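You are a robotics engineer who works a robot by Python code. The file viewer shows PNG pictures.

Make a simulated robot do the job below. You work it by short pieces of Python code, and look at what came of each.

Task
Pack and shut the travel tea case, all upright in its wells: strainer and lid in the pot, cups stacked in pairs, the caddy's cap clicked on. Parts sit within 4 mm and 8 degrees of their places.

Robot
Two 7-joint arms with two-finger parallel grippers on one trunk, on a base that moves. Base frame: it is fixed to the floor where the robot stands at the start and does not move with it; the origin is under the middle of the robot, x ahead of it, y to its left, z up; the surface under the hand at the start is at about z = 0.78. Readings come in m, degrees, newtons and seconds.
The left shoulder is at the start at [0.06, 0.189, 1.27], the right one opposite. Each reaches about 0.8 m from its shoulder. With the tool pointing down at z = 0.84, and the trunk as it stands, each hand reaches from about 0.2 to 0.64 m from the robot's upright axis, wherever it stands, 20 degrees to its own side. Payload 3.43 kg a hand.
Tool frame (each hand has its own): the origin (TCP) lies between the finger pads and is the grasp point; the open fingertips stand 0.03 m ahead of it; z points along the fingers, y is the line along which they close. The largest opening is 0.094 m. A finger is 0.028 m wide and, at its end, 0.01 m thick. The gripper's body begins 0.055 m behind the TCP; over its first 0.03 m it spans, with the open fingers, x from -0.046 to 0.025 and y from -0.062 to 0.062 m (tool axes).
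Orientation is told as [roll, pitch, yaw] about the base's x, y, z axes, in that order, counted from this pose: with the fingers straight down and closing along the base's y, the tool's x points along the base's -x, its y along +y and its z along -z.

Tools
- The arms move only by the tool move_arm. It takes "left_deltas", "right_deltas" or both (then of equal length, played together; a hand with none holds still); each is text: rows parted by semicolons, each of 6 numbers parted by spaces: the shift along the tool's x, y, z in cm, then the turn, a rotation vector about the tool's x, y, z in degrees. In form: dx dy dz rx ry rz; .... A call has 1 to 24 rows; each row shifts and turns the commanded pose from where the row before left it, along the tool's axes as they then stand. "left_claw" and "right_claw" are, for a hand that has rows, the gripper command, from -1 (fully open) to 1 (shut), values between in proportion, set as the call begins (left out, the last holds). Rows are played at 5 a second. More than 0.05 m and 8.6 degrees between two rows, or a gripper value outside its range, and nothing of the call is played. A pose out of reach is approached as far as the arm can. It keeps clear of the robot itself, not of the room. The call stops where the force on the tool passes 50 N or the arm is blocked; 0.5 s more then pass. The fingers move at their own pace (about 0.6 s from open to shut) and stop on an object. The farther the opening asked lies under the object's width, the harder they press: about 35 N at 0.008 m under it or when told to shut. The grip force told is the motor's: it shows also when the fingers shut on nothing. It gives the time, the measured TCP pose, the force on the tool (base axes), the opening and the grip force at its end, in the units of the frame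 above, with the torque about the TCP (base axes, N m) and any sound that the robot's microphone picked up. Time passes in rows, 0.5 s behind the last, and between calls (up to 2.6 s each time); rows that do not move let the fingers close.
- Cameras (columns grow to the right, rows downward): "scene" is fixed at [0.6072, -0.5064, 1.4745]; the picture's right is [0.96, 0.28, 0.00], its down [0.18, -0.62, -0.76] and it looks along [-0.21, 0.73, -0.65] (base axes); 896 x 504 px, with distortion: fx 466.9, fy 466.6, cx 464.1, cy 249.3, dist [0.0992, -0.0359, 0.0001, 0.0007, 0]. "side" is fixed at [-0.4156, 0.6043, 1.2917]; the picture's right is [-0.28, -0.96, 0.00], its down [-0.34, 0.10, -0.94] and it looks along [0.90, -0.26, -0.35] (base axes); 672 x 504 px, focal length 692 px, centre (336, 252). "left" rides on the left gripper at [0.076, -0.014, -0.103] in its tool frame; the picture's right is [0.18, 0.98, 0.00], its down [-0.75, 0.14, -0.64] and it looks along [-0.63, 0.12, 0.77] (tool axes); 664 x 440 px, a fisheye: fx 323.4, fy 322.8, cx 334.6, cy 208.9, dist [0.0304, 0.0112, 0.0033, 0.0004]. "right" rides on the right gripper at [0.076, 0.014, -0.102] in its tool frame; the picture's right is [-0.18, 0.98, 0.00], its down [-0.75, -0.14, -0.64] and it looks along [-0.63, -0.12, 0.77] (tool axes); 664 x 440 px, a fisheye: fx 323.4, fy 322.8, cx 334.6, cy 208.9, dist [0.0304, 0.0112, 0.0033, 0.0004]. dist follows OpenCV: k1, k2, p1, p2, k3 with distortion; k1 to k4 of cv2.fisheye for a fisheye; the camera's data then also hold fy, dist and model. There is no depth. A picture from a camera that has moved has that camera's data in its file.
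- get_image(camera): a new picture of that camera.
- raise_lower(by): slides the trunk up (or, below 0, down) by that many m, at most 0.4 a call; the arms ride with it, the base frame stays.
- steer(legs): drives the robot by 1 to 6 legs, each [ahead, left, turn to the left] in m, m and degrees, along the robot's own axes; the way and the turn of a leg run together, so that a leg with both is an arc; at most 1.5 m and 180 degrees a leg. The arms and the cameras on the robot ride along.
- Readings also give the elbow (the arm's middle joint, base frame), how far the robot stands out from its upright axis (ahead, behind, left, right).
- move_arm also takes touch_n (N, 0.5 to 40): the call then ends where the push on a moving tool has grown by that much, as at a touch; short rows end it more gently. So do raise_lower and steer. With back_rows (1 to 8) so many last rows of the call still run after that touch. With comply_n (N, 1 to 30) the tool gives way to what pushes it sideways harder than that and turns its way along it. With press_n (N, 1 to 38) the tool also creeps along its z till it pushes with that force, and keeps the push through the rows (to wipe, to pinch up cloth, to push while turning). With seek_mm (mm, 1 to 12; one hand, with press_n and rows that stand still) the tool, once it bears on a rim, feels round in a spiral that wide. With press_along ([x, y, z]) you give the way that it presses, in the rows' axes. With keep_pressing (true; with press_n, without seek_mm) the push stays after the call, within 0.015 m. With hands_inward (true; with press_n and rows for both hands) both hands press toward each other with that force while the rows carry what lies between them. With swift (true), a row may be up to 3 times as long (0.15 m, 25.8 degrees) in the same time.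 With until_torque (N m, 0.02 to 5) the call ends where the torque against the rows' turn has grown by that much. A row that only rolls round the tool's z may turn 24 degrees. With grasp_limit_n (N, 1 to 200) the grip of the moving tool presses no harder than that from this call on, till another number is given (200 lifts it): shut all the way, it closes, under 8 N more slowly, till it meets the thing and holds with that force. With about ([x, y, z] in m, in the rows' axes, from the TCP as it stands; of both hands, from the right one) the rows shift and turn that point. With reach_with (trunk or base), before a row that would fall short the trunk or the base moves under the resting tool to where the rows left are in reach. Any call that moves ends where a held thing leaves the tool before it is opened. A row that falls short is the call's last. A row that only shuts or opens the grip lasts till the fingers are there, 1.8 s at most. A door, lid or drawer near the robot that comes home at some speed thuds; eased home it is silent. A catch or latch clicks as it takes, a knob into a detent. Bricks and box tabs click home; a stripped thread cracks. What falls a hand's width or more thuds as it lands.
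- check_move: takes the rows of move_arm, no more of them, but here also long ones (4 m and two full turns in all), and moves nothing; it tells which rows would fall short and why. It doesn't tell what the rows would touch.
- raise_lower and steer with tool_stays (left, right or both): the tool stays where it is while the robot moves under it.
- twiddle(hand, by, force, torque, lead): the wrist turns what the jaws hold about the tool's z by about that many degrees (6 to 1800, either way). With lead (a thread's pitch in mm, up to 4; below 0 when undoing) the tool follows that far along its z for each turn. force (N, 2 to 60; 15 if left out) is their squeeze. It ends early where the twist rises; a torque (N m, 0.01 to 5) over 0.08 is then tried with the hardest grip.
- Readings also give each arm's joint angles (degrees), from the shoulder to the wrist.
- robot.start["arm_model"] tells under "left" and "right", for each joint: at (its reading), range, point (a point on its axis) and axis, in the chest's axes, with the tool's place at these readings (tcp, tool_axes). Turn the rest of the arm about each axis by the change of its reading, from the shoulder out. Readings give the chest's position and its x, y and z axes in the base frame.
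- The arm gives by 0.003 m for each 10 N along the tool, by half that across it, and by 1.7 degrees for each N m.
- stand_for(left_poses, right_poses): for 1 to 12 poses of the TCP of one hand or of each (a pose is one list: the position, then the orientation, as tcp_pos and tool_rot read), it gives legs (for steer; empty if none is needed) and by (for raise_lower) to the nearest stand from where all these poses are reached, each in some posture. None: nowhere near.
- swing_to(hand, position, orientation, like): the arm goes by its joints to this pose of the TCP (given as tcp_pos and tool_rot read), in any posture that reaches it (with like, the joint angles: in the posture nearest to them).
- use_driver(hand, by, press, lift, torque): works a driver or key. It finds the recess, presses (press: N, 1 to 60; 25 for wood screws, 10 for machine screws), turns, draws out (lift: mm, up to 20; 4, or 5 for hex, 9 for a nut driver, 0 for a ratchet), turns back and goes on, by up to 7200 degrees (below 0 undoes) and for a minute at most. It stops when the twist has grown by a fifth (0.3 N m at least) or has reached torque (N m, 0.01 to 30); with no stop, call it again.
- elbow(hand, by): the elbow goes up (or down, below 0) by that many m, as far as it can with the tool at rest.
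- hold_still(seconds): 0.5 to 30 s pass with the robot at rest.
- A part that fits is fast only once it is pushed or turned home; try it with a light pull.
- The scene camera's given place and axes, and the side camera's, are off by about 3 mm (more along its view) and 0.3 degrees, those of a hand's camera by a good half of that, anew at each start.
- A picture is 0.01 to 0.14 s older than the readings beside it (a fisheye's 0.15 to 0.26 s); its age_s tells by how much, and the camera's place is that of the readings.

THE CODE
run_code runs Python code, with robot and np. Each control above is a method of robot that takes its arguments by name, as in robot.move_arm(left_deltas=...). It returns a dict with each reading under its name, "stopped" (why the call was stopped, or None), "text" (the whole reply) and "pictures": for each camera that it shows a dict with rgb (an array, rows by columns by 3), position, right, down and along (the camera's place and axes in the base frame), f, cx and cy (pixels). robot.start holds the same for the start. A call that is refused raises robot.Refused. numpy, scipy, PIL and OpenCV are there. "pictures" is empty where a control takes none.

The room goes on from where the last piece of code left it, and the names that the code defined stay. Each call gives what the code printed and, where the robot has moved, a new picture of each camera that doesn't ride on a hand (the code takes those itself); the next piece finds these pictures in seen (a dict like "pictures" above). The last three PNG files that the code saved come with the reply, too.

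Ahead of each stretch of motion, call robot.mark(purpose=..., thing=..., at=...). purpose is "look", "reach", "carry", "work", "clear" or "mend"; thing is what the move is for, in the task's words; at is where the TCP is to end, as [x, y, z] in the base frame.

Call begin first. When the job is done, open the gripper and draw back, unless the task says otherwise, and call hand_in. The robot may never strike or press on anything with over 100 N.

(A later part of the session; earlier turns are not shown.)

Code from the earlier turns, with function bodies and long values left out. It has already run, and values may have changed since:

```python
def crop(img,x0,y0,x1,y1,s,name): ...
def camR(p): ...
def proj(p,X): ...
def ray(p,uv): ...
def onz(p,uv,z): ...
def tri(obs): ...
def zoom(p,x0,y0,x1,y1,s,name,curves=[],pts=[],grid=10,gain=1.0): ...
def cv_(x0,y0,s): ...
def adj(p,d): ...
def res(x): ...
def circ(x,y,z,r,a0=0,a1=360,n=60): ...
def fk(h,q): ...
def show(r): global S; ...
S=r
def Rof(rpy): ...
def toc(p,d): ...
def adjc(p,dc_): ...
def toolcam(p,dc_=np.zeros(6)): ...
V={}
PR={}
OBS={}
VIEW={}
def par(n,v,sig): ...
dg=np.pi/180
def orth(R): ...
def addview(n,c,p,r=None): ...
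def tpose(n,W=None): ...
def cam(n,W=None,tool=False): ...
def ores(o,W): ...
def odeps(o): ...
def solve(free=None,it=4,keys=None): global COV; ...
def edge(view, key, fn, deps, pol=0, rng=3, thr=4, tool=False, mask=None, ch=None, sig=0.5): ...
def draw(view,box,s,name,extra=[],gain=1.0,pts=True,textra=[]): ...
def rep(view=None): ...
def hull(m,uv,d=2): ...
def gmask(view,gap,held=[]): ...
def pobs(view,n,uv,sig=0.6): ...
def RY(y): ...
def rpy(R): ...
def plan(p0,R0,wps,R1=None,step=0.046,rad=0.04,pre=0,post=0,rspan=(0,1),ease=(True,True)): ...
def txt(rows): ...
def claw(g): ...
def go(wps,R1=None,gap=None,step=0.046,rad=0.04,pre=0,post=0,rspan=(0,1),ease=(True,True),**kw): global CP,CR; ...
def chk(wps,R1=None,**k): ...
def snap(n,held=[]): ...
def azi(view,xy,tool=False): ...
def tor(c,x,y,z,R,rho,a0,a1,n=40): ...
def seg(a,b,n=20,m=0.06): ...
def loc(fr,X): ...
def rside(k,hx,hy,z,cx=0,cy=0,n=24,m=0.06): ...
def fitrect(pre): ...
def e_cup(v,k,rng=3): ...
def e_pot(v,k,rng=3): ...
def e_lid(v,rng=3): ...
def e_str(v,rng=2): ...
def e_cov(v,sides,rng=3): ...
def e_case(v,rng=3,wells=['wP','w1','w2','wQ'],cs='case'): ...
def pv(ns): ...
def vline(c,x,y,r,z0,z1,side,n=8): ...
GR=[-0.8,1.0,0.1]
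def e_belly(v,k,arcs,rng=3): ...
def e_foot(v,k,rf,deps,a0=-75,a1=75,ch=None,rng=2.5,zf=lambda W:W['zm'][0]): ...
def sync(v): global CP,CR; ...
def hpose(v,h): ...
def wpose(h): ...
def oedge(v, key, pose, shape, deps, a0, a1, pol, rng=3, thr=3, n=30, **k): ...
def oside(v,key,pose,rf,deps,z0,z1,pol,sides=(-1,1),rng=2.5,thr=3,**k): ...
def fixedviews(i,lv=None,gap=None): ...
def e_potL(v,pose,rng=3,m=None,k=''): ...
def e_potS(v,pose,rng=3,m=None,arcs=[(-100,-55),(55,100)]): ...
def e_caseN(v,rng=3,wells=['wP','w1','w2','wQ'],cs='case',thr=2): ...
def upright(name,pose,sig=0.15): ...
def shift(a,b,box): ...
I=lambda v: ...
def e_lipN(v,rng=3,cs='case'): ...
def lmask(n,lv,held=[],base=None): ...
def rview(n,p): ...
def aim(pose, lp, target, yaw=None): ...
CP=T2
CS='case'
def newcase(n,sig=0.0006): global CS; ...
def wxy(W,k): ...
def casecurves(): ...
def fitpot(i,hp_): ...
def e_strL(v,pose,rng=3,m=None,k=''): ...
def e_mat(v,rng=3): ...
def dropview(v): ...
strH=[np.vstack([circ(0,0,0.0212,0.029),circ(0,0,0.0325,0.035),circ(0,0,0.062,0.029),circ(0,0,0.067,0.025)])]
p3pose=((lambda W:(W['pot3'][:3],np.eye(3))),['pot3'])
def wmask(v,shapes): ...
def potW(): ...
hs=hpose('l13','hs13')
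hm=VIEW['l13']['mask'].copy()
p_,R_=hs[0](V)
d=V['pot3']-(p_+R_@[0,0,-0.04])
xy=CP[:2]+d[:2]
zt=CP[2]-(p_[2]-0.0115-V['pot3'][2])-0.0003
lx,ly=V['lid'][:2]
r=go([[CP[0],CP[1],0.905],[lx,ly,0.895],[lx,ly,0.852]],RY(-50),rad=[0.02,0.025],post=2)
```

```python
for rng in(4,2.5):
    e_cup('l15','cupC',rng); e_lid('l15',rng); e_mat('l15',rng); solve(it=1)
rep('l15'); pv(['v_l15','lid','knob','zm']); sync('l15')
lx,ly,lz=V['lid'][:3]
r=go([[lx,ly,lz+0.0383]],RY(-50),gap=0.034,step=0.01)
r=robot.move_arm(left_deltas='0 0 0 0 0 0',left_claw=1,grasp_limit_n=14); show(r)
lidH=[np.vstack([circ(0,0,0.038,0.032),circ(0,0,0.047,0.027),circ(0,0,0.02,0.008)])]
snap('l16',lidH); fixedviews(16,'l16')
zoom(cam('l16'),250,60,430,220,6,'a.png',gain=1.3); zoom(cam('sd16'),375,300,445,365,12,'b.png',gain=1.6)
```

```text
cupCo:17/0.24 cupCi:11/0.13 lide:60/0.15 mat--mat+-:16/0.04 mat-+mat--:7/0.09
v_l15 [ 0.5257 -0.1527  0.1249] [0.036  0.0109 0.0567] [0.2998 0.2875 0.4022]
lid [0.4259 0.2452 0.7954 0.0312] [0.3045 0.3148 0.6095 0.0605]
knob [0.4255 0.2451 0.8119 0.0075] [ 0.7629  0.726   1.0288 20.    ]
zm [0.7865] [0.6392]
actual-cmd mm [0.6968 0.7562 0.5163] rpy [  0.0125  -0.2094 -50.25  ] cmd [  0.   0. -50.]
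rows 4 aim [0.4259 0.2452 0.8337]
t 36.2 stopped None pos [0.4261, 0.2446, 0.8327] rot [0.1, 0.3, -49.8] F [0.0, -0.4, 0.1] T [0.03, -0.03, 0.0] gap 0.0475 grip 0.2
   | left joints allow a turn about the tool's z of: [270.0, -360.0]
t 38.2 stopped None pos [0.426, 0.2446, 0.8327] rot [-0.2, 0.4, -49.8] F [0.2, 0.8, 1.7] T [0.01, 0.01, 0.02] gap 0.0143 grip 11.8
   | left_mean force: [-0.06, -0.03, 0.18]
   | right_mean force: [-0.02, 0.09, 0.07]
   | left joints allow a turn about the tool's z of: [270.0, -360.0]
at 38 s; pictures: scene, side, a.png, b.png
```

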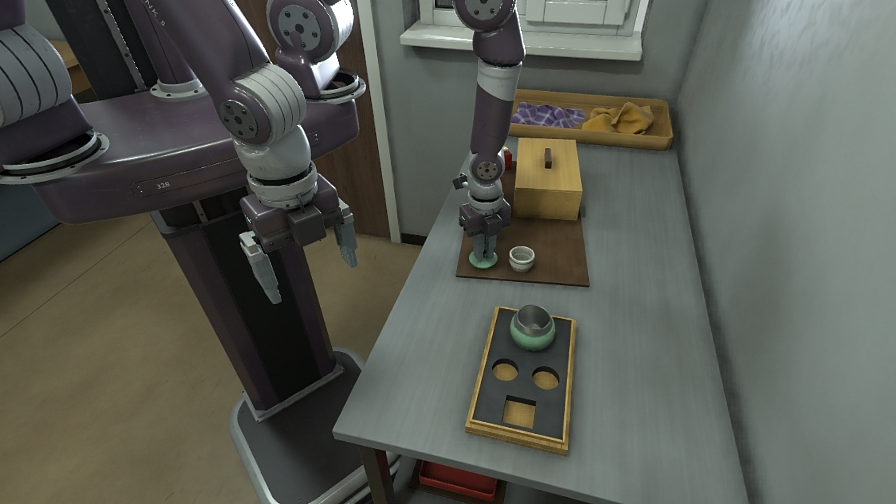

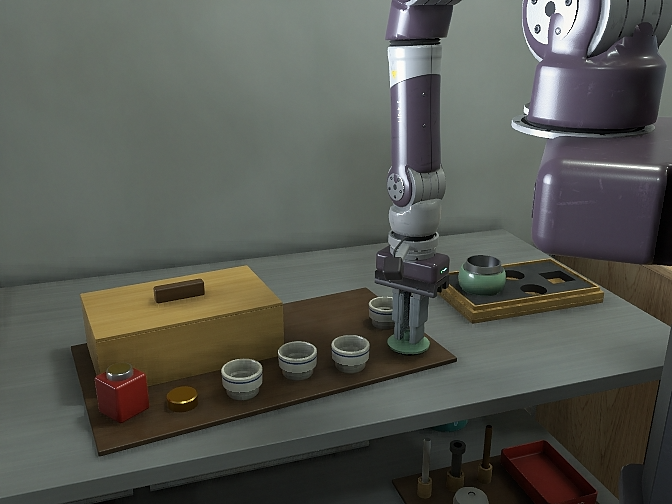

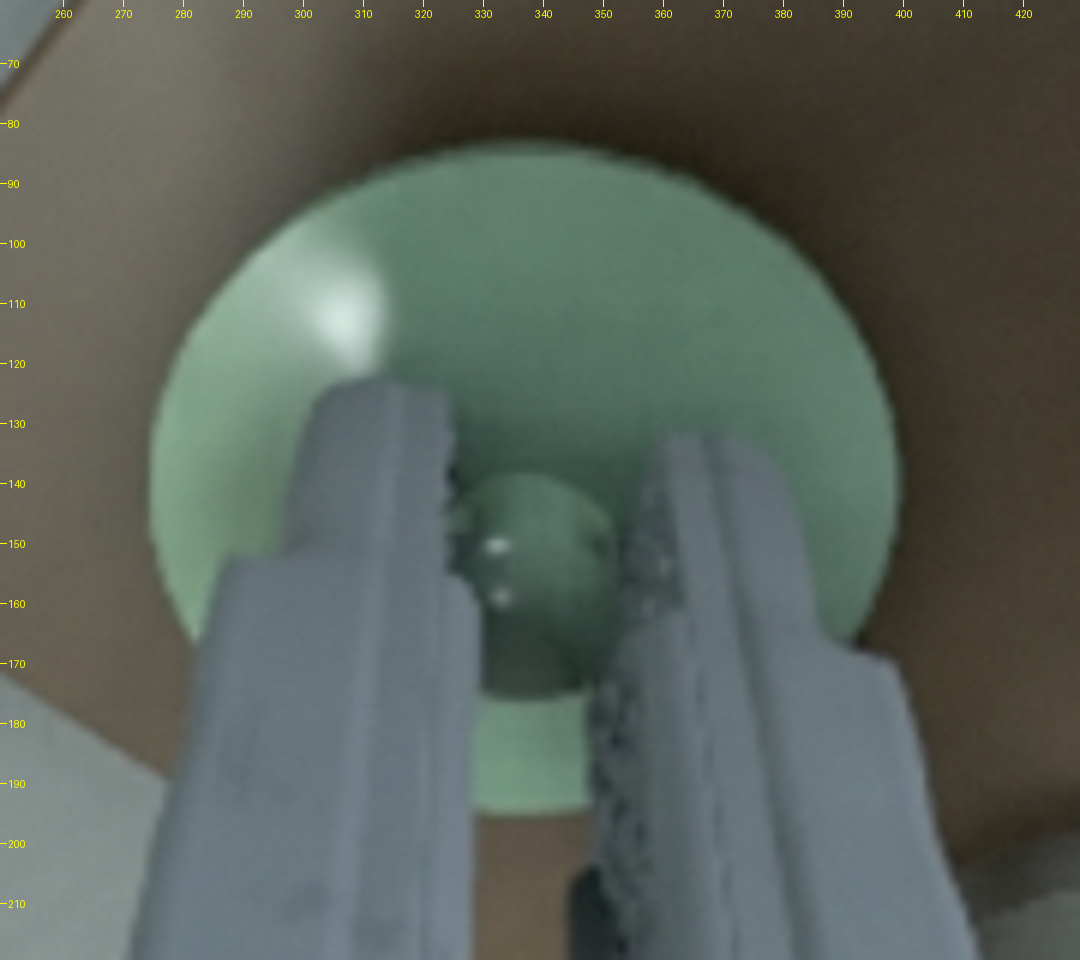

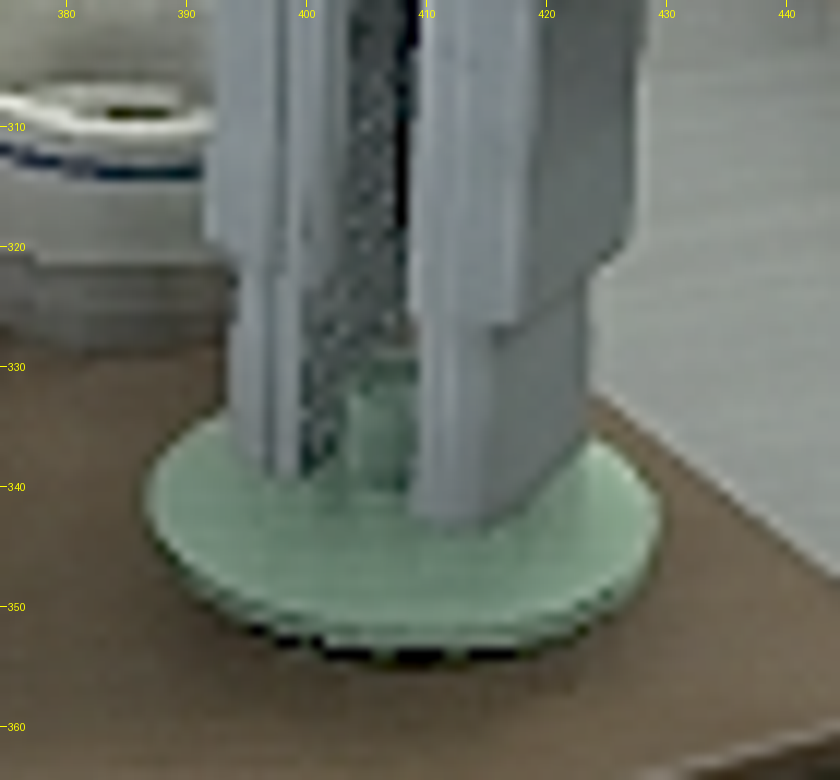

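```python
par('hl',[0,0,0.0375,0,0,0],[.003,.0003,.003,2*dg,2*dg,1e-6]); hl=hpose('l16','hl'); upright('up16',hl,0.2)
OBS['lidz']={'raw':lambda W:(hpose('l16','hl')[0](W)[0][2]-W['lid'][2])/0.0002,'deps':['v_l16','hl','lid']}
par('str2',[0.5643,0.0554,0.849],.01); s2pose=((lambda W:(W['str2'][:3],np.eye(3))),['str2'])
def rfree(n):
    rview(n,robot.get_image(camera='right')['pictures']['right']); VIEW[n]['mask']=VIEW['r1']['mask'].copy(); VIEW[n]['fmask']=VIEW['r1']['mask'].copy()
rfree('r16')
def potW(): x,y,z=V['pot3']; return np.vstack([circ(x,y,z+.016,.032),circ(x,y,z,.037),circ(x,y,z-.015,.041),circ(x,y,z-.028,.038),circ(x,y,z-.037,.034)])
for v in['sc16','sd16','r16']: wmask(v,[potW()])
def e_lidH(v,pose,rng): oedge(v,'lidh',pose,lambda W:(0,W['lid'][3],0),['lid'],-180,180,-1,rng,3,n=90,ch=GR if v!='l16' else None,mask=VIEW[v]['fmask'])
for rng in(4,2.5):
    e_cup('l16','cupC',rng); e_mat('l16',rng); e_lidH('l16',hl,rng)
    for v in['sc16','sd16','r16']:
        oedge(v,'sin',s2pose,lambda W:(0,W['str'][3],0),['str'],-180,180,1,2,3,n=60,mask=False); e_case(v,2.5,['w1','w2','wQ'] if v!='sd16' else ['w1','wQ'],CS)
    solve(it=1)
rep('l16'); pv(['v_l16','hl','str2','pot3'])
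sync('l16')
T,Rn=aim(hl,[0,0,0],V['str2']+[0,0,0.016]); print(T,rpy(Rn))
robot.mark(purpose='carry',thing='pot lid',at=[float(T[0]),float(T[1]),float(T[2]-0.013)])
r=go([[CP[0],CP[1],0.925],[T[0],T[1],0.94],T],Rn,rad=[0.05,0.025],step=0.042,post=2)
snap('l17',lidH); fixedviews(17,'l17')
zoom(cam('l17'),150,0,520,270,3,'a.png',casecurves(),gain=1.5,grid=20)
zoom(cam('l17'),250,40,430,220,6,'b.png',gain=1.3)
```

```text
cupCo:18/0.26 cupCi:14/0.13 mat--mat+-:8/0.10 mat-+mat--:7/0.18 lidh:56/0.21
v_l16 [-0.5124 -0.0247  1.197 ] [ 0.0407 -0.0134  0.0329] [0.2934 0.2731 0.3677]
hl [-0.0001  0.0002  0.0384 -0.0007 -0.0072 -0.    ] [0.2753 0.1238 0.5476 3.7395 3.6431 0.001 ]
str2 [0.564  0.0555 0.8502] [0.4554 0.4516 0.6335]
pot3 [0.5647 0.0556 0.8358] [0.3566 0.3942 0.6252]
actual-cmd mm [-0.1918 -0.2017 -0.0412] rpy [ -0.0507   0.387  -49.7823] cmd [  0.   0. -50.]
[0.564  0.0553 0.9046] [ -0.0403   0.4097 -49.7823]
rows 12 aim [0.564  0.0553 0.9046]
t 40.9 stopped None pos [0.5633, 0.0563, 0.9063] rot [0.2, 0.2, -49.9] F [-0.4, 0.3, -1.2] T [0.01, -0.01, 0.02] gap 0.0142 grip 12.1
   | left_mean force: [0.39, 0.0, -1.21]
   | right_mean force: [-0.28, -0.08, 0.33]
   | left joints allow a turn about the tool's z of: [140.0, -200.0]
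at 41 s; pictures: scene, side, a.png, b.png
```

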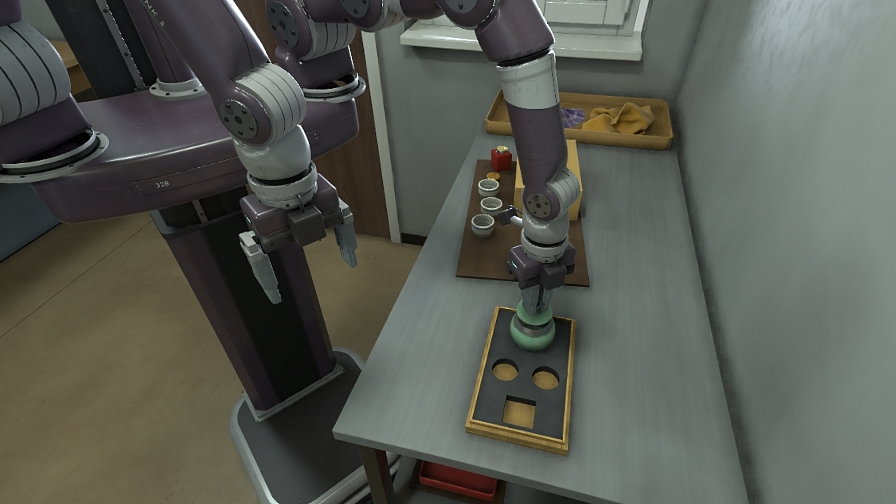

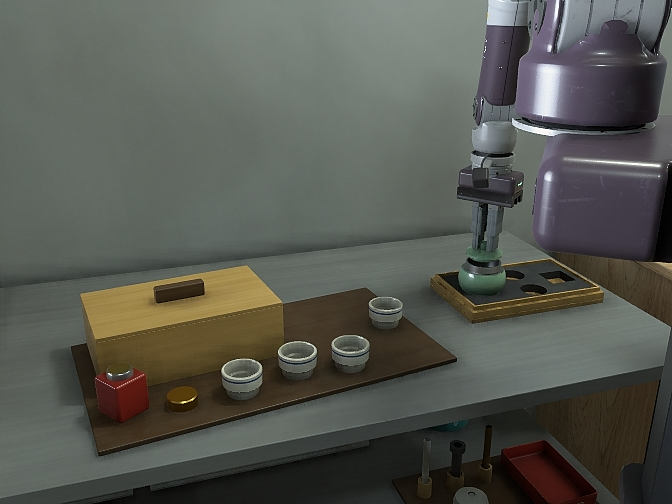

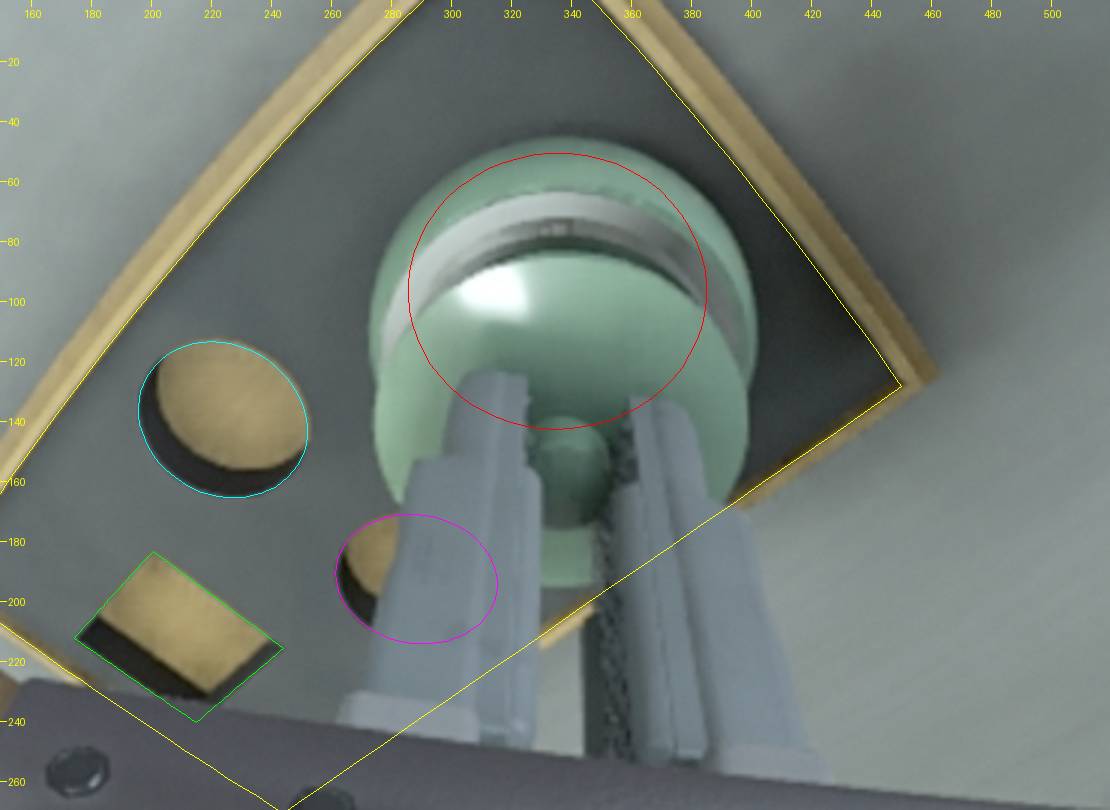

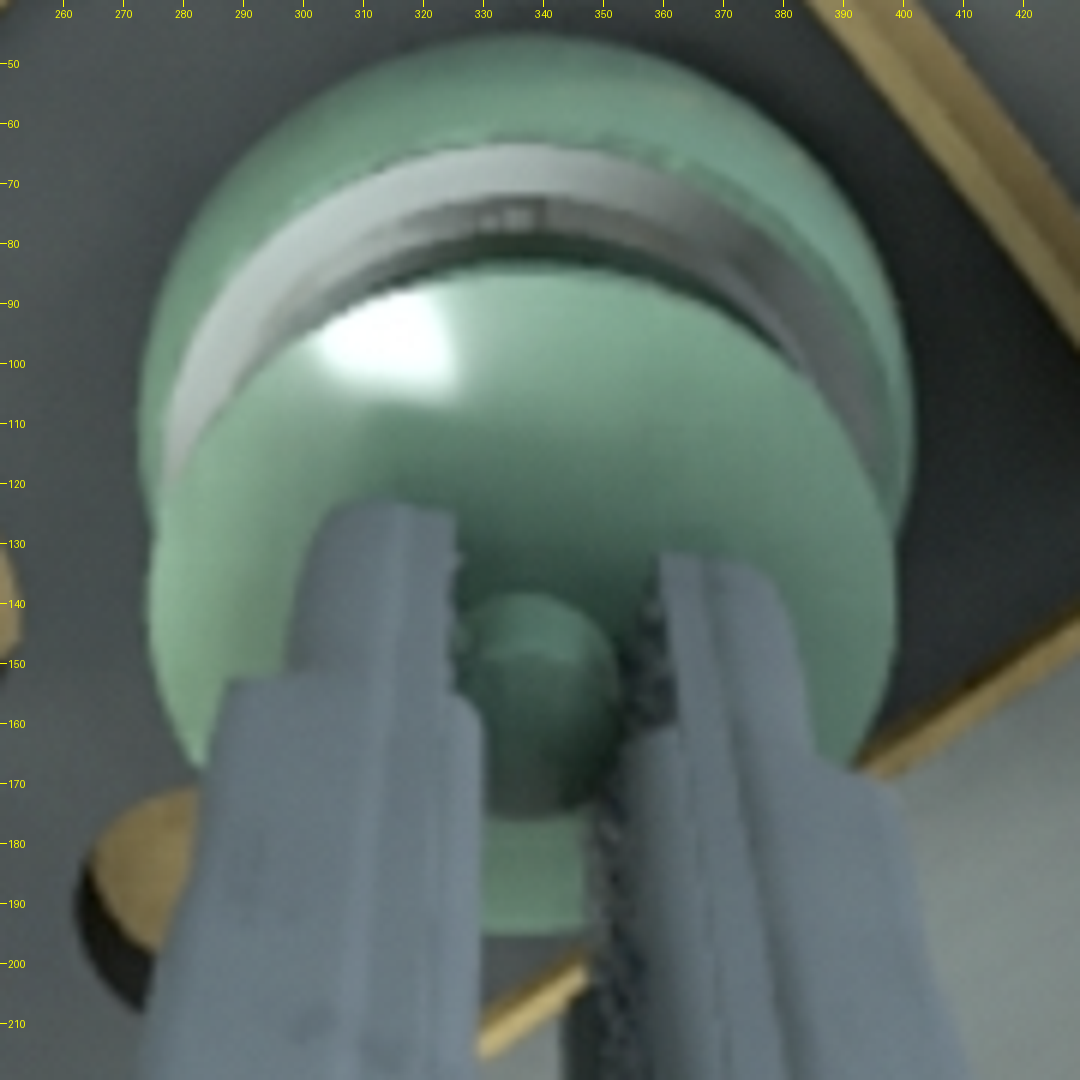

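```python
hl=hpose('l17','hl'); hm=VIEW['l17']['mask'].copy(); wmask('l17',[potW()])
for rng in(4,2.5):
    e_caseN('l17',rng,['w1','w2','wQ'],CS); e_lipN('l17',rng,CS)
    oedge('l17','sfl',s2pose,lambda W:(*W['strS'][:2],0),['strS'],-75,75,1,rng,2,n=50,ch=[-.5,1,-.5],mask=hm)
    oedge('l17','bel',p3pose,lambda W:(W['potB'][0]-W['pot'][2],*W['potB'][1:]),['potB','pot'],-95,95,-1,rng,3,n=50,mask=hm,sig=0.7)
    solve(it=1)
rep('l17'); pv(['v_l17','hl','str2','pot3','c2']); print(S['chest position'])
p_,R_=hl[0](V); print('lid',p_,'tilt',np.degrees(R_[:2,2]))
sync('l17'); d=V['str2']-p_; print(d); assert np.linalg.norm(d[:2])<0.003
xy=CP[:2]+d[:2]; zt=CP[2]+d[2]+0.0015
r=go([[*xy,CP[2]-0.003],[*xy,zt]],step=0.0035,rad=0.002,touch_n=3,post=2)
snap('l18',lidH); fixedviews(18,'l18')
zoom(cam('l18'),250,40,430,220,6,'a.png',gain=1.3); zoom(cam('sd18'),445,215,525,300,11,'b.png',gain=1.4)
```

```text
wQ0:13/0.04 wQ1:14/0.12 wQ2:11/0.18 wQ3:12/0.09 w1n:30/0.13 w1f:30/0.07 w1b:16/0.08 w2n:8/0.06 w2f:9/0.08 sfl:49/0.22 bel:50/0.37 lipi0:13/0.04 lipi1:49/0.06 lipi2:54/0.04 lipi3:25/0.07
v_l17 [ 0.3694 -0.9562 -0.5674] [ 0.0266  0.0239 -0.0787] [0.3204 0.3063 0.3752]
hl [-0.      0.0002  0.0384 -0.0006 -0.0072  0.    ] [0.2738 0.1231 0.5465 3.736  3.6461 0.001 ]
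str2 [0.5637 0.0557 0.8504] [0.3499 0.3749 0.6103]
pot3 [0.5646 0.0558 0.8359] [0.3383 0.3728 0.6133]
c2 [ 0.5674 -0.0125  0.7994  0.0434] [0.3533 0.4131 0.588  1.2157]
[-0.0001, 0.0693, 1.2719]
lid [0.5639 0.0557 0.8665] tilt [-0.3436  0.0268]
actual-cmd mm [-0.2765  0.143   0.2652] rpy [  0.2115   0.1709 -49.9819] cmd [ -0.0403   0.4097 -49.7823]
[-0.0002  0.0001 -0.0161]
rows 8 aim [0.5636 0.0555 0.8903]
t 43.0 stopped stopped in row 8 (left hand): the force on the tool changed by as much as was asked; the commanded pose now lies on the row's line, as far along as the tool got pos [0.5635, 0.0562, 0.8919] rot [0.1, 0.2, -49.9] F [-0.4, 0.6, 2.0] T [0.04, 0.0, 0.02] gap 0.0142 grip 12.2
   | left_mean force: [0.06, 1.1, 1.3]
   | right_mean force: [-0.03, -0.66, -0.09]
   | left joints allow a turn about the tool's z of: [140.0, -200.0]
   | stopped in row 8 (left hand): the force on the tool changed by as much as was asked; the commanded pose now lies on the row's line, as far along as the tool got
at 43 s; pictures: scene, side, a.png, b.png
```

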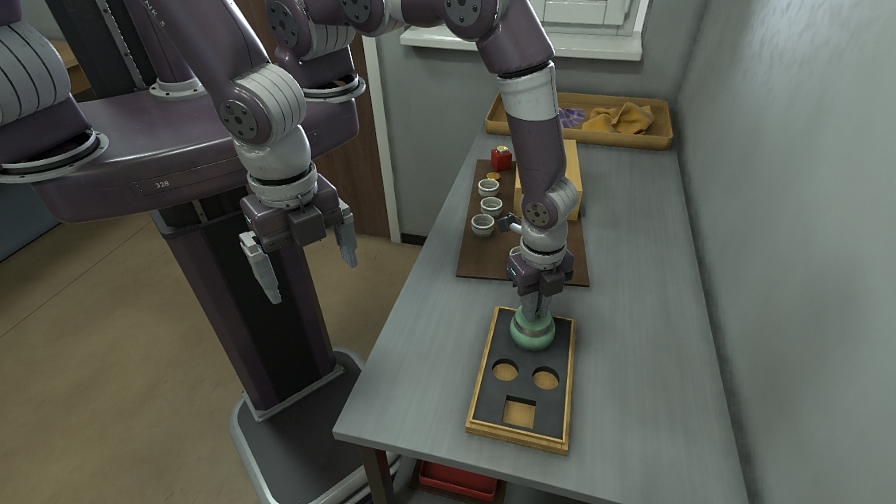

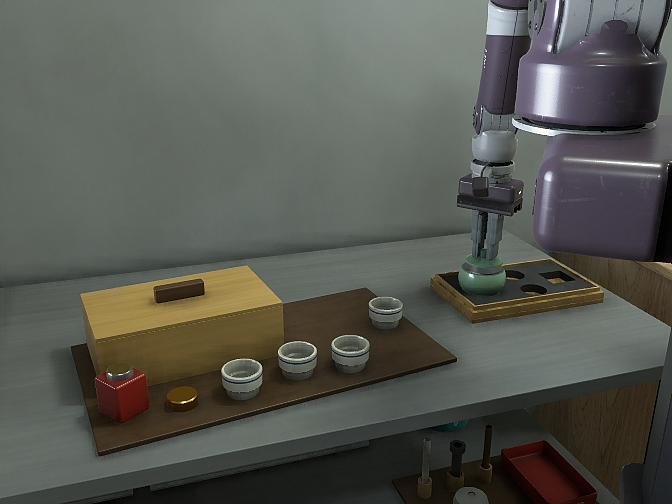

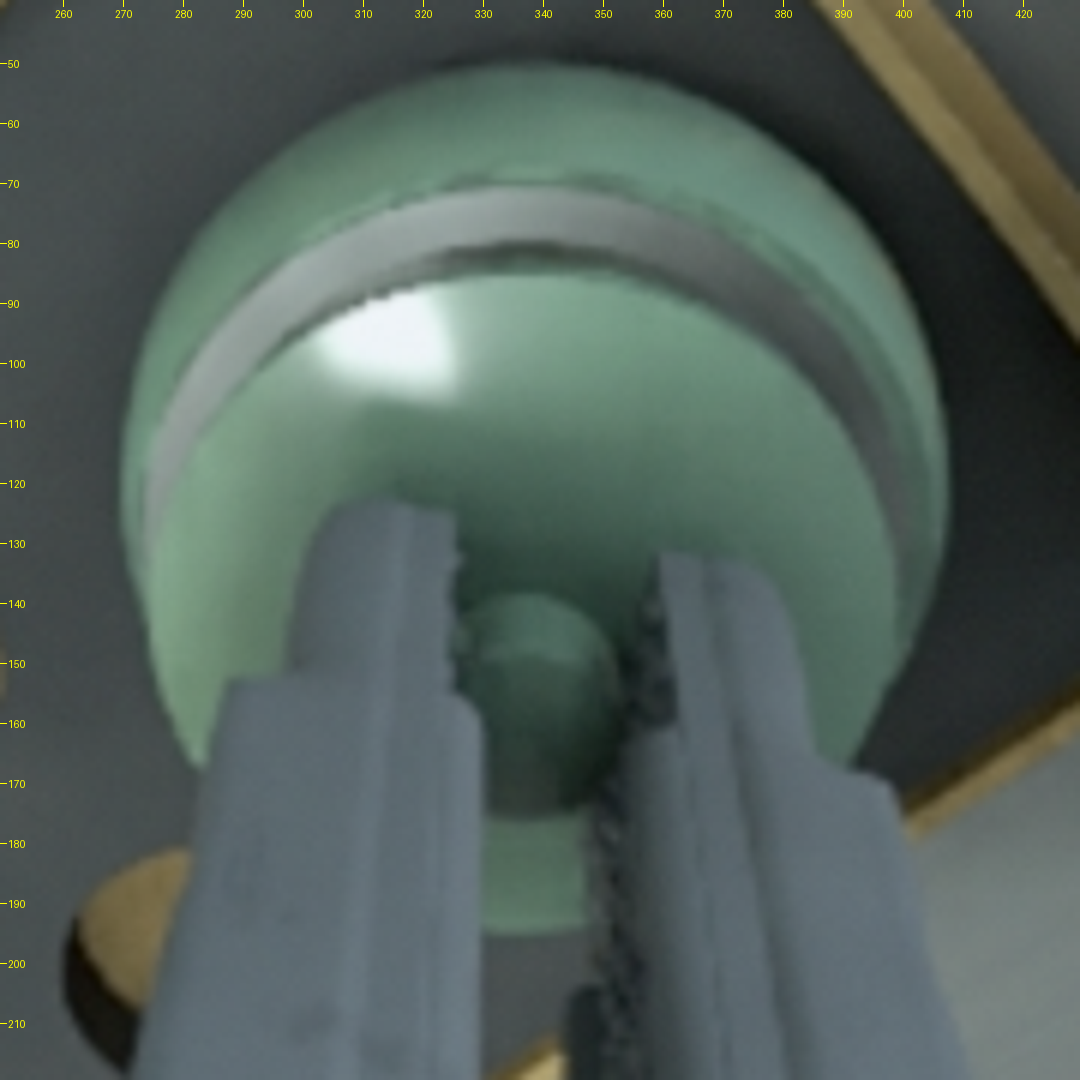

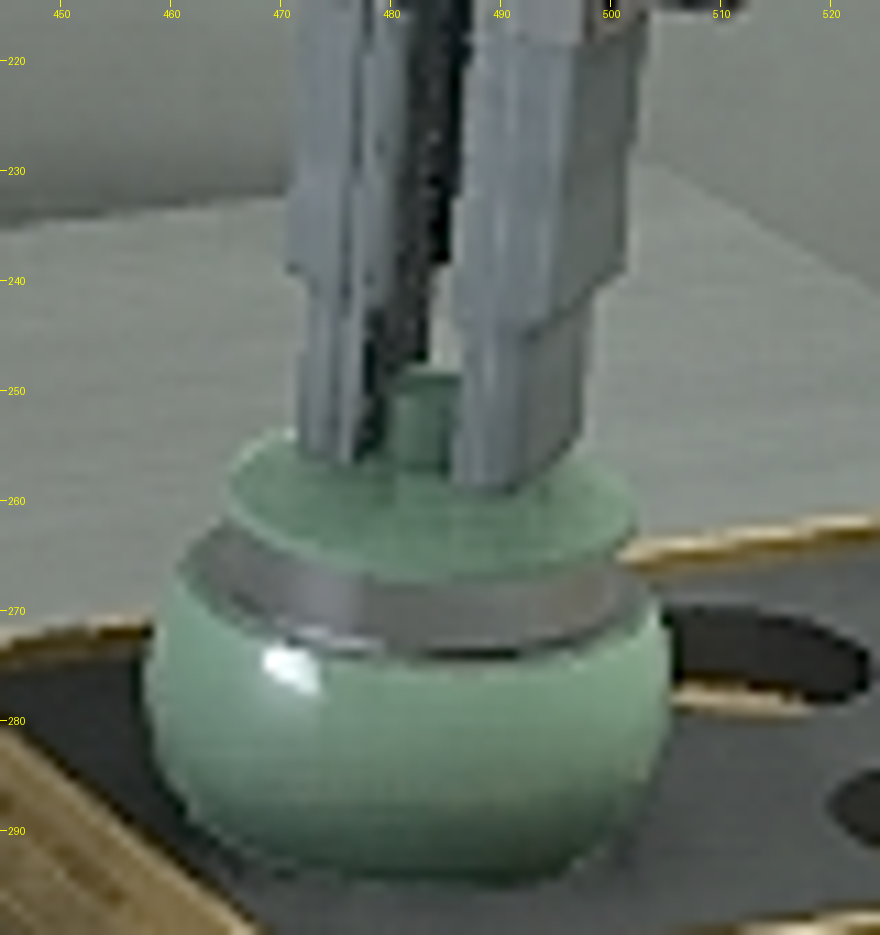

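```python
def locate(v,wells=['w1','w2','wQ'],shapes=[]):
    PR['v_'+v][1][2]=0.002; wmask(v,[potW()]+shapes)
    for rng in(4,2.5):
        e_caseN(v,rng,wells,CS); e_lipN(v,rng,CS); solve(['v_'+v],2)
locate('l18'); print('lid',hpose('l18','hl')[0](V)[0]); sync('l18')
cx,cy=V['cupD'][:2]
robot.mark(purpose='clear',thing='pot lid',at=[float(x) for x in CP])
r=robot.move_arm(left_deltas='0 0 0 0 0 0',left_claw=claw(0.068)); show(r)
robot.mark(purpose='reach',thing='cup',at=[float(cx),float(cy),0.836])
r=go([[CP[0],CP[1],0.922],[cx,cy,0.91],[cx,cy,0.864]],RY(-25),rad=[0.02,0.025],post=2)
snap('l19'); fixedviews(19,'l19')
zoom(cam('l19'),0,0,664,300,2,'a.png',[circ(*V[k][:2],V['cupS'][0],.0263) for k in ['cupC','cupD']],grid=20)
zoom(cam('l19'),270,50,410,200,7,'b.png',gain=1.0); zoom(cam('sd19'),445,225,525,300,11,'c.png',gain=1.4)
```

```text
lid [0.5635 0.0551 0.8523]
actual-cmd mm [-0.1971 -0.5575  0.4303] rpy [  0.1571   0.1882 -49.9465] cmd [  0.2115   0.1709 -49.9819]
t 43.5 stopped None pos [0.5639, 0.0565, 0.8916] rot [0.0, 0.3, -50.0] F [-0.1, 0.3, 0.0] T [-0.01, -0.01, 0.01] gap 0.0678 grip 0.0
   | left_mean force: [0.04, 0.09, 0.55]
   | right_mean force: [-0.11, -0.09, 0.16]
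   | left joints allow a turn about the tool's z of: [140.0, -200.0]
rows 10 aim [0.5088 0.2515 0.864 ]
t 45.7 stopped None pos [0.5091, 0.2517, 0.8645] rot [0.1, 0.1, -24.8] F [-0.6, -0.4, -0.3] T [-0.02, -0.01, 0.0] gap 0.0678 grip 0.2
   | left_mean force: [-0.16, 0.08, -0.21]
   | right_mean force: [0.33, -0.23, -0.14]
   | left joints allow a turn about the tool's z of: [150.0, -210.0]
at 46 s; pictures: scene, side, a.png, b.png, c.png
```

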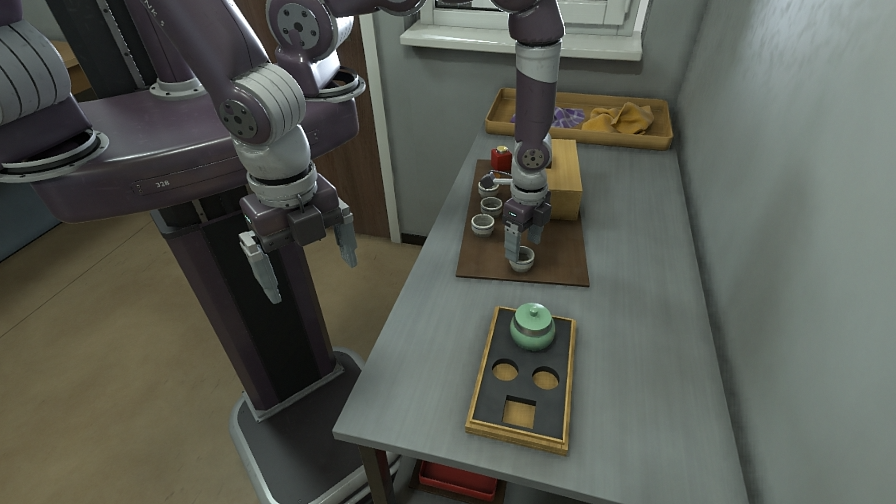

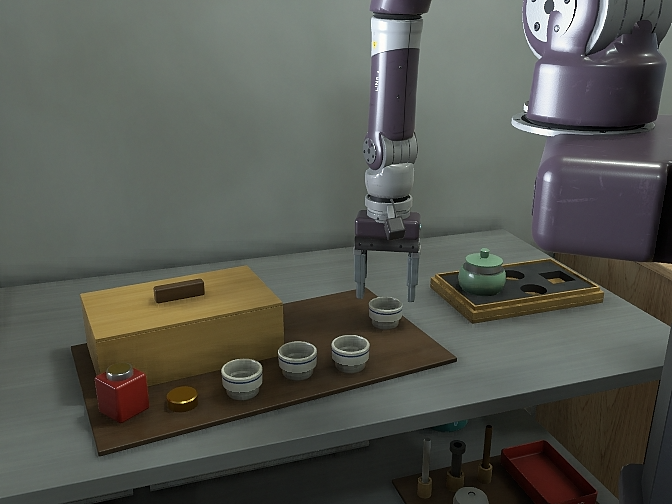

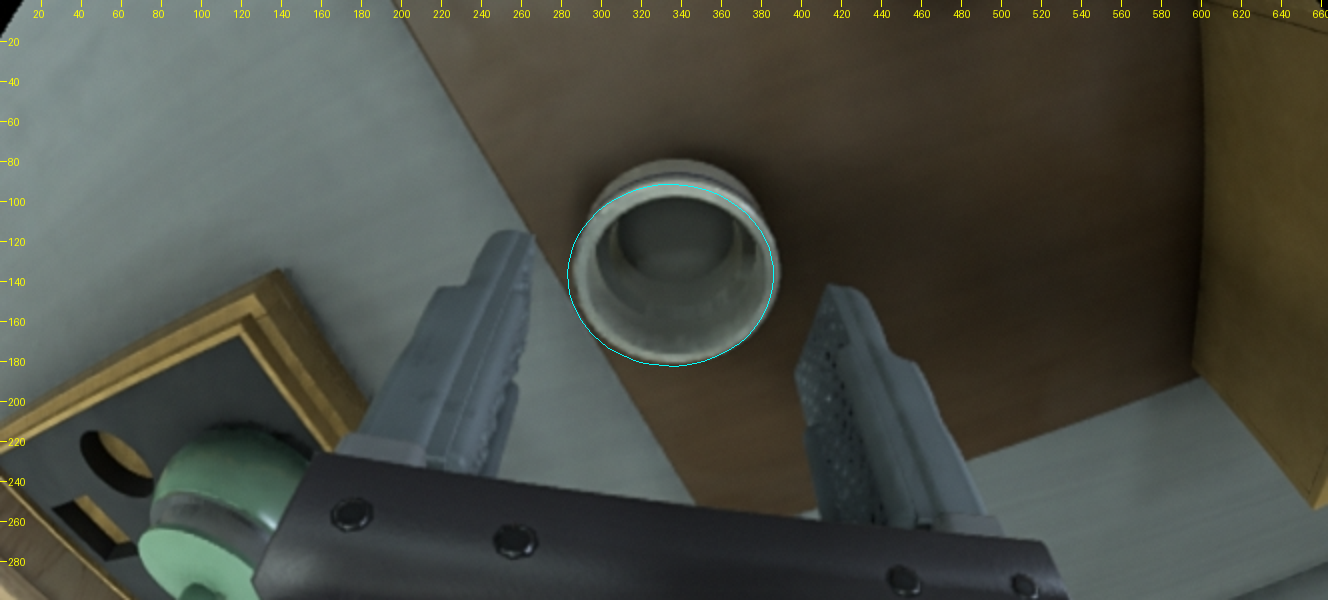

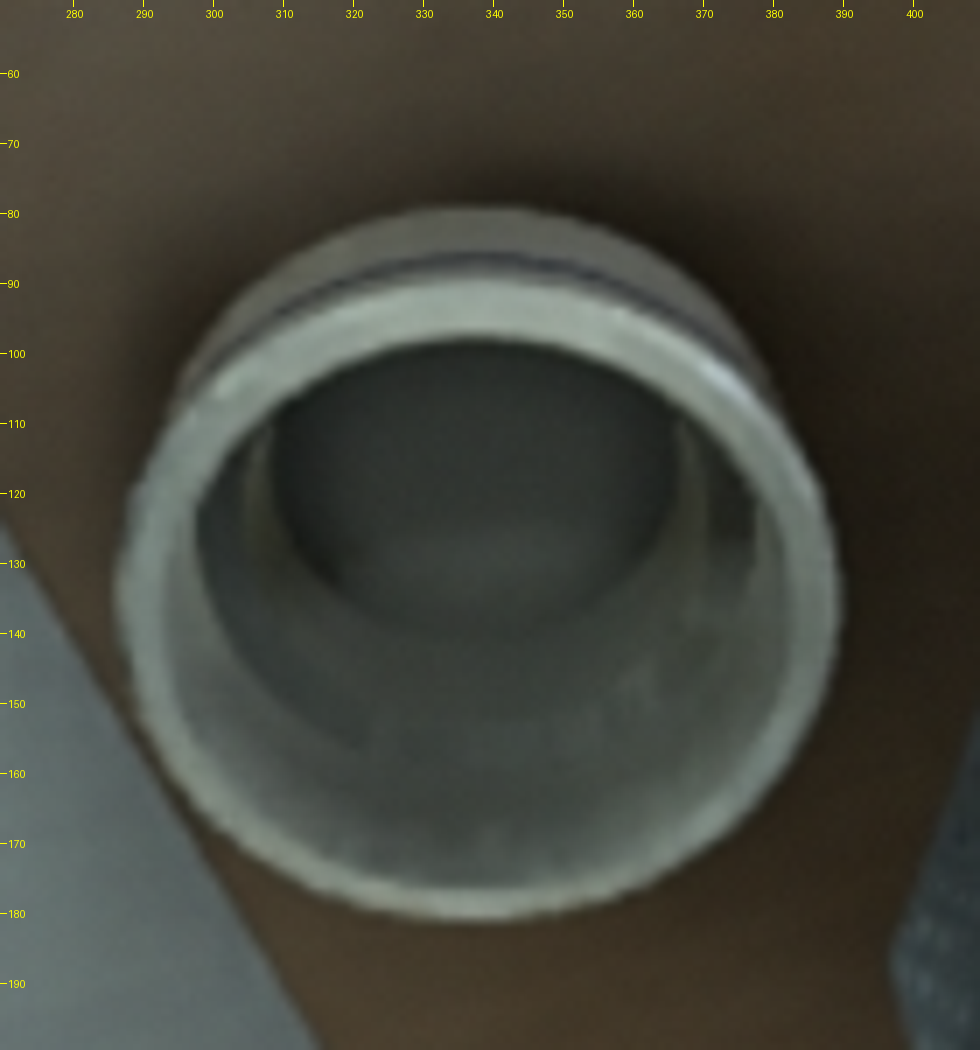

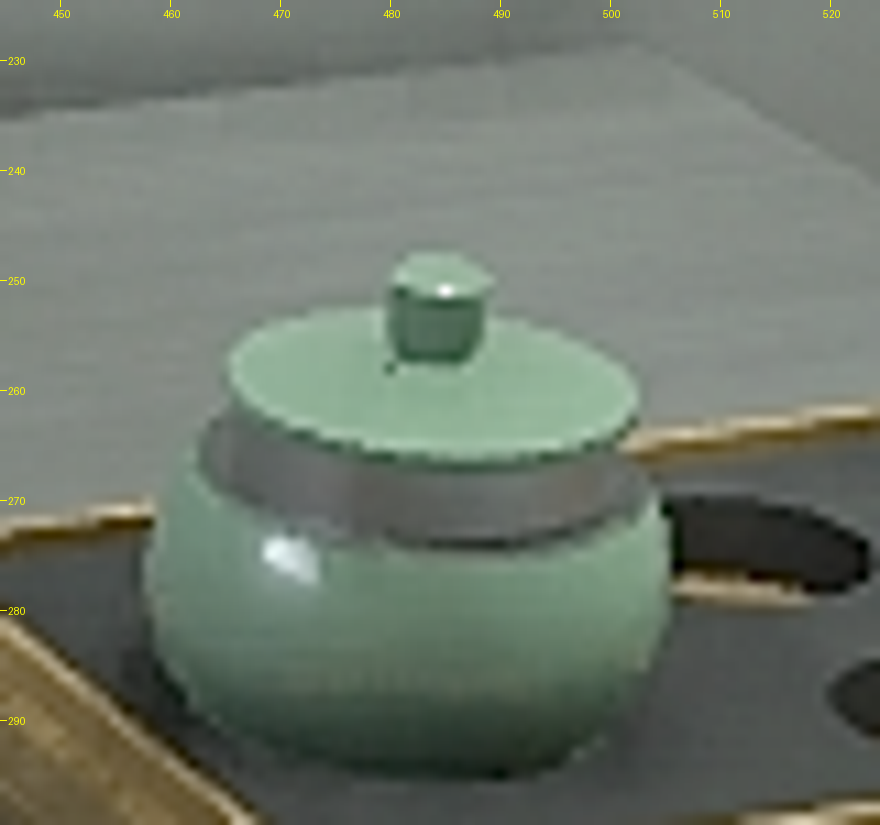

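```python
par('cupN',[-0.0205,0.0257],[.002,.001])
def potW(): x,y,z=V['pot3']; return np.vstack([circ(x,y,z+.036,.009),circ(x,y,z+.018,.033),circ(x,y,z,.037),circ(x,y,z-.015,.041),circ(x,y,z-.028,.038),circ(x,y,z-.037,.034)])
def e_cupL(v,pose,rng=3,m=None,k=''):
    oedge(v,k+'co',pose,lambda W:(0,*W['cupS'][1:]),['cupS'],70,290,-1,rng,4,n=60,mask=m)
    oedge(v,k+'ci',pose,lambda W:(0,W['cupS'][1],-W['cupS'][2]),['cupS'],-60,60,1,rng,4,n=40,mask=m)
    oedge(v,k+'cs',pose,lambda W:(*W['cupN'],0),['cupN'],-55,55,-1,rng,3,n=40,mask=m)
def cpose(k): return (lambda W:(np.array([*W[k][:2],W['cupS'][0]]),np.eye(3))),[k,'cupS']
cupH=[np.vstack([circ(0,0,0.013,0.027),circ(0,0,0.037,0.027),circ(0,0,0.051,0.022)])]
def pickcup(k,v,v2,yaw,others=[]):
    for rng in(4,2.5):
        e_cupL(v,cpose(k),rng); e_mat(v,rng)
        for o in others: e_cup(v,o,rng)
        solve(it=1)
    rep(v); pv(['v_'+v,k,'cupS','cupN']); sync(v)
    assert np.linalg.norm(CP[:2]-V[k][:2])<0.004 and len(OBS[(v,'ci')]['uv'])>30
    go([[*V[k][:2],V['cupS'][0]+0.016]],RY(yaw),step=0.014)
    show(robot.move_arm(left_deltas='0 0 0 0 0 0',left_claw=1,grasp_limit_n=14))
    snap(v2,cupH); h='h'+k
    par(h,[0,0,0.016,0,0,0],[.003,.0003,.003,2*dg,2*dg,1e-6]); hc=hpose(v2,h); upright('up'+v2,hc,0.2)
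    OBS['z'+v2]={'raw':lambda W:(hc[0](W)[0][2]-W['cupS'][0])/0.0002,'deps':['v_'+v2,h,'cupS']}
    for rng in(4,2.5):
        e_cupL(v2,hc,rng,VIEW[v2]['fmask']); e_mat(v2,rng)
        for o in others: e_cup(v2,o,rng)
        solve(['v_'+v2,h],2)
    rep(v2); pv(['v_'+v2,h]); draw(v2,(250,60,430,230),6,'a.png'); return hc
hc=pickcup('cupD','l19','l20',-25)
```

```text
co:60/0.25 ci:40/0.13 cs:40/0.11 mat--mat+-:31/0.07
v_l19 [ 0.2858 -1.3893  0.8293] [0.0172 0.0036 0.0412] [0.304  0.2657 0.4415]
cupD [0.5087 0.2516 0.8198 0.0269] [ 0.2831  0.2745  0.9077 20.    ]
cupS [0.8202 0.0244 0.0019] [0.5619 0.0386 0.0439]
cupN [-0.0193  0.0258] [1.1976 0.3161]
actual-cmd mm [ 0.2363 -0.5815  0.5185] rpy [  0.0568   0.0297 -24.7957] cmd [  0.   0. -25.]
rows 4 aim [0.5087 0.2516 0.8362]
t 46.8 stopped None pos [0.507, 0.2513, 0.837] rot [-0.1, 0.2, -25.4] F [-0.8, -0.4, -1.1] T [-0.01, 0.01, -0.01] gap 0.0678 grip 0.0
   | left joints allow a turn about the tool's z of: [150.0, -230.0]
t 48.0 stopped None pos [0.5073, 0.2509, 0.8373] rot [-0.1, 0.1, -25.4] F [-0.7, -0.1, -0.1] T [-0.01, 0.01, -0.03] gap 0.0523 grip 13.4
   | left_mean force: [-0.01, -0.03, 0.02]
   | right_mean force: [-0.16, -0.11, -0.04]
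   | left joints allow a turn about the tool's z of: [150.0, -230.0]
co:31/0.11 ci:40/0.13 cs:40/0.15 mat--mat+-:17/0.06
v_l20 [-0.1102  0.6454 -0.581 ] [ 0.0233 -0.0091  0.0219] [0.8878 0.2504 0.2935]
hcupD [-0.0012  0.0001  0.0162  0.0006 -0.0004 -0.    ] [0.1255 0.0836 0.2329 3.4201 2.9879 0.001 ]
at 48 s; pictures: scene, side, a.png
```

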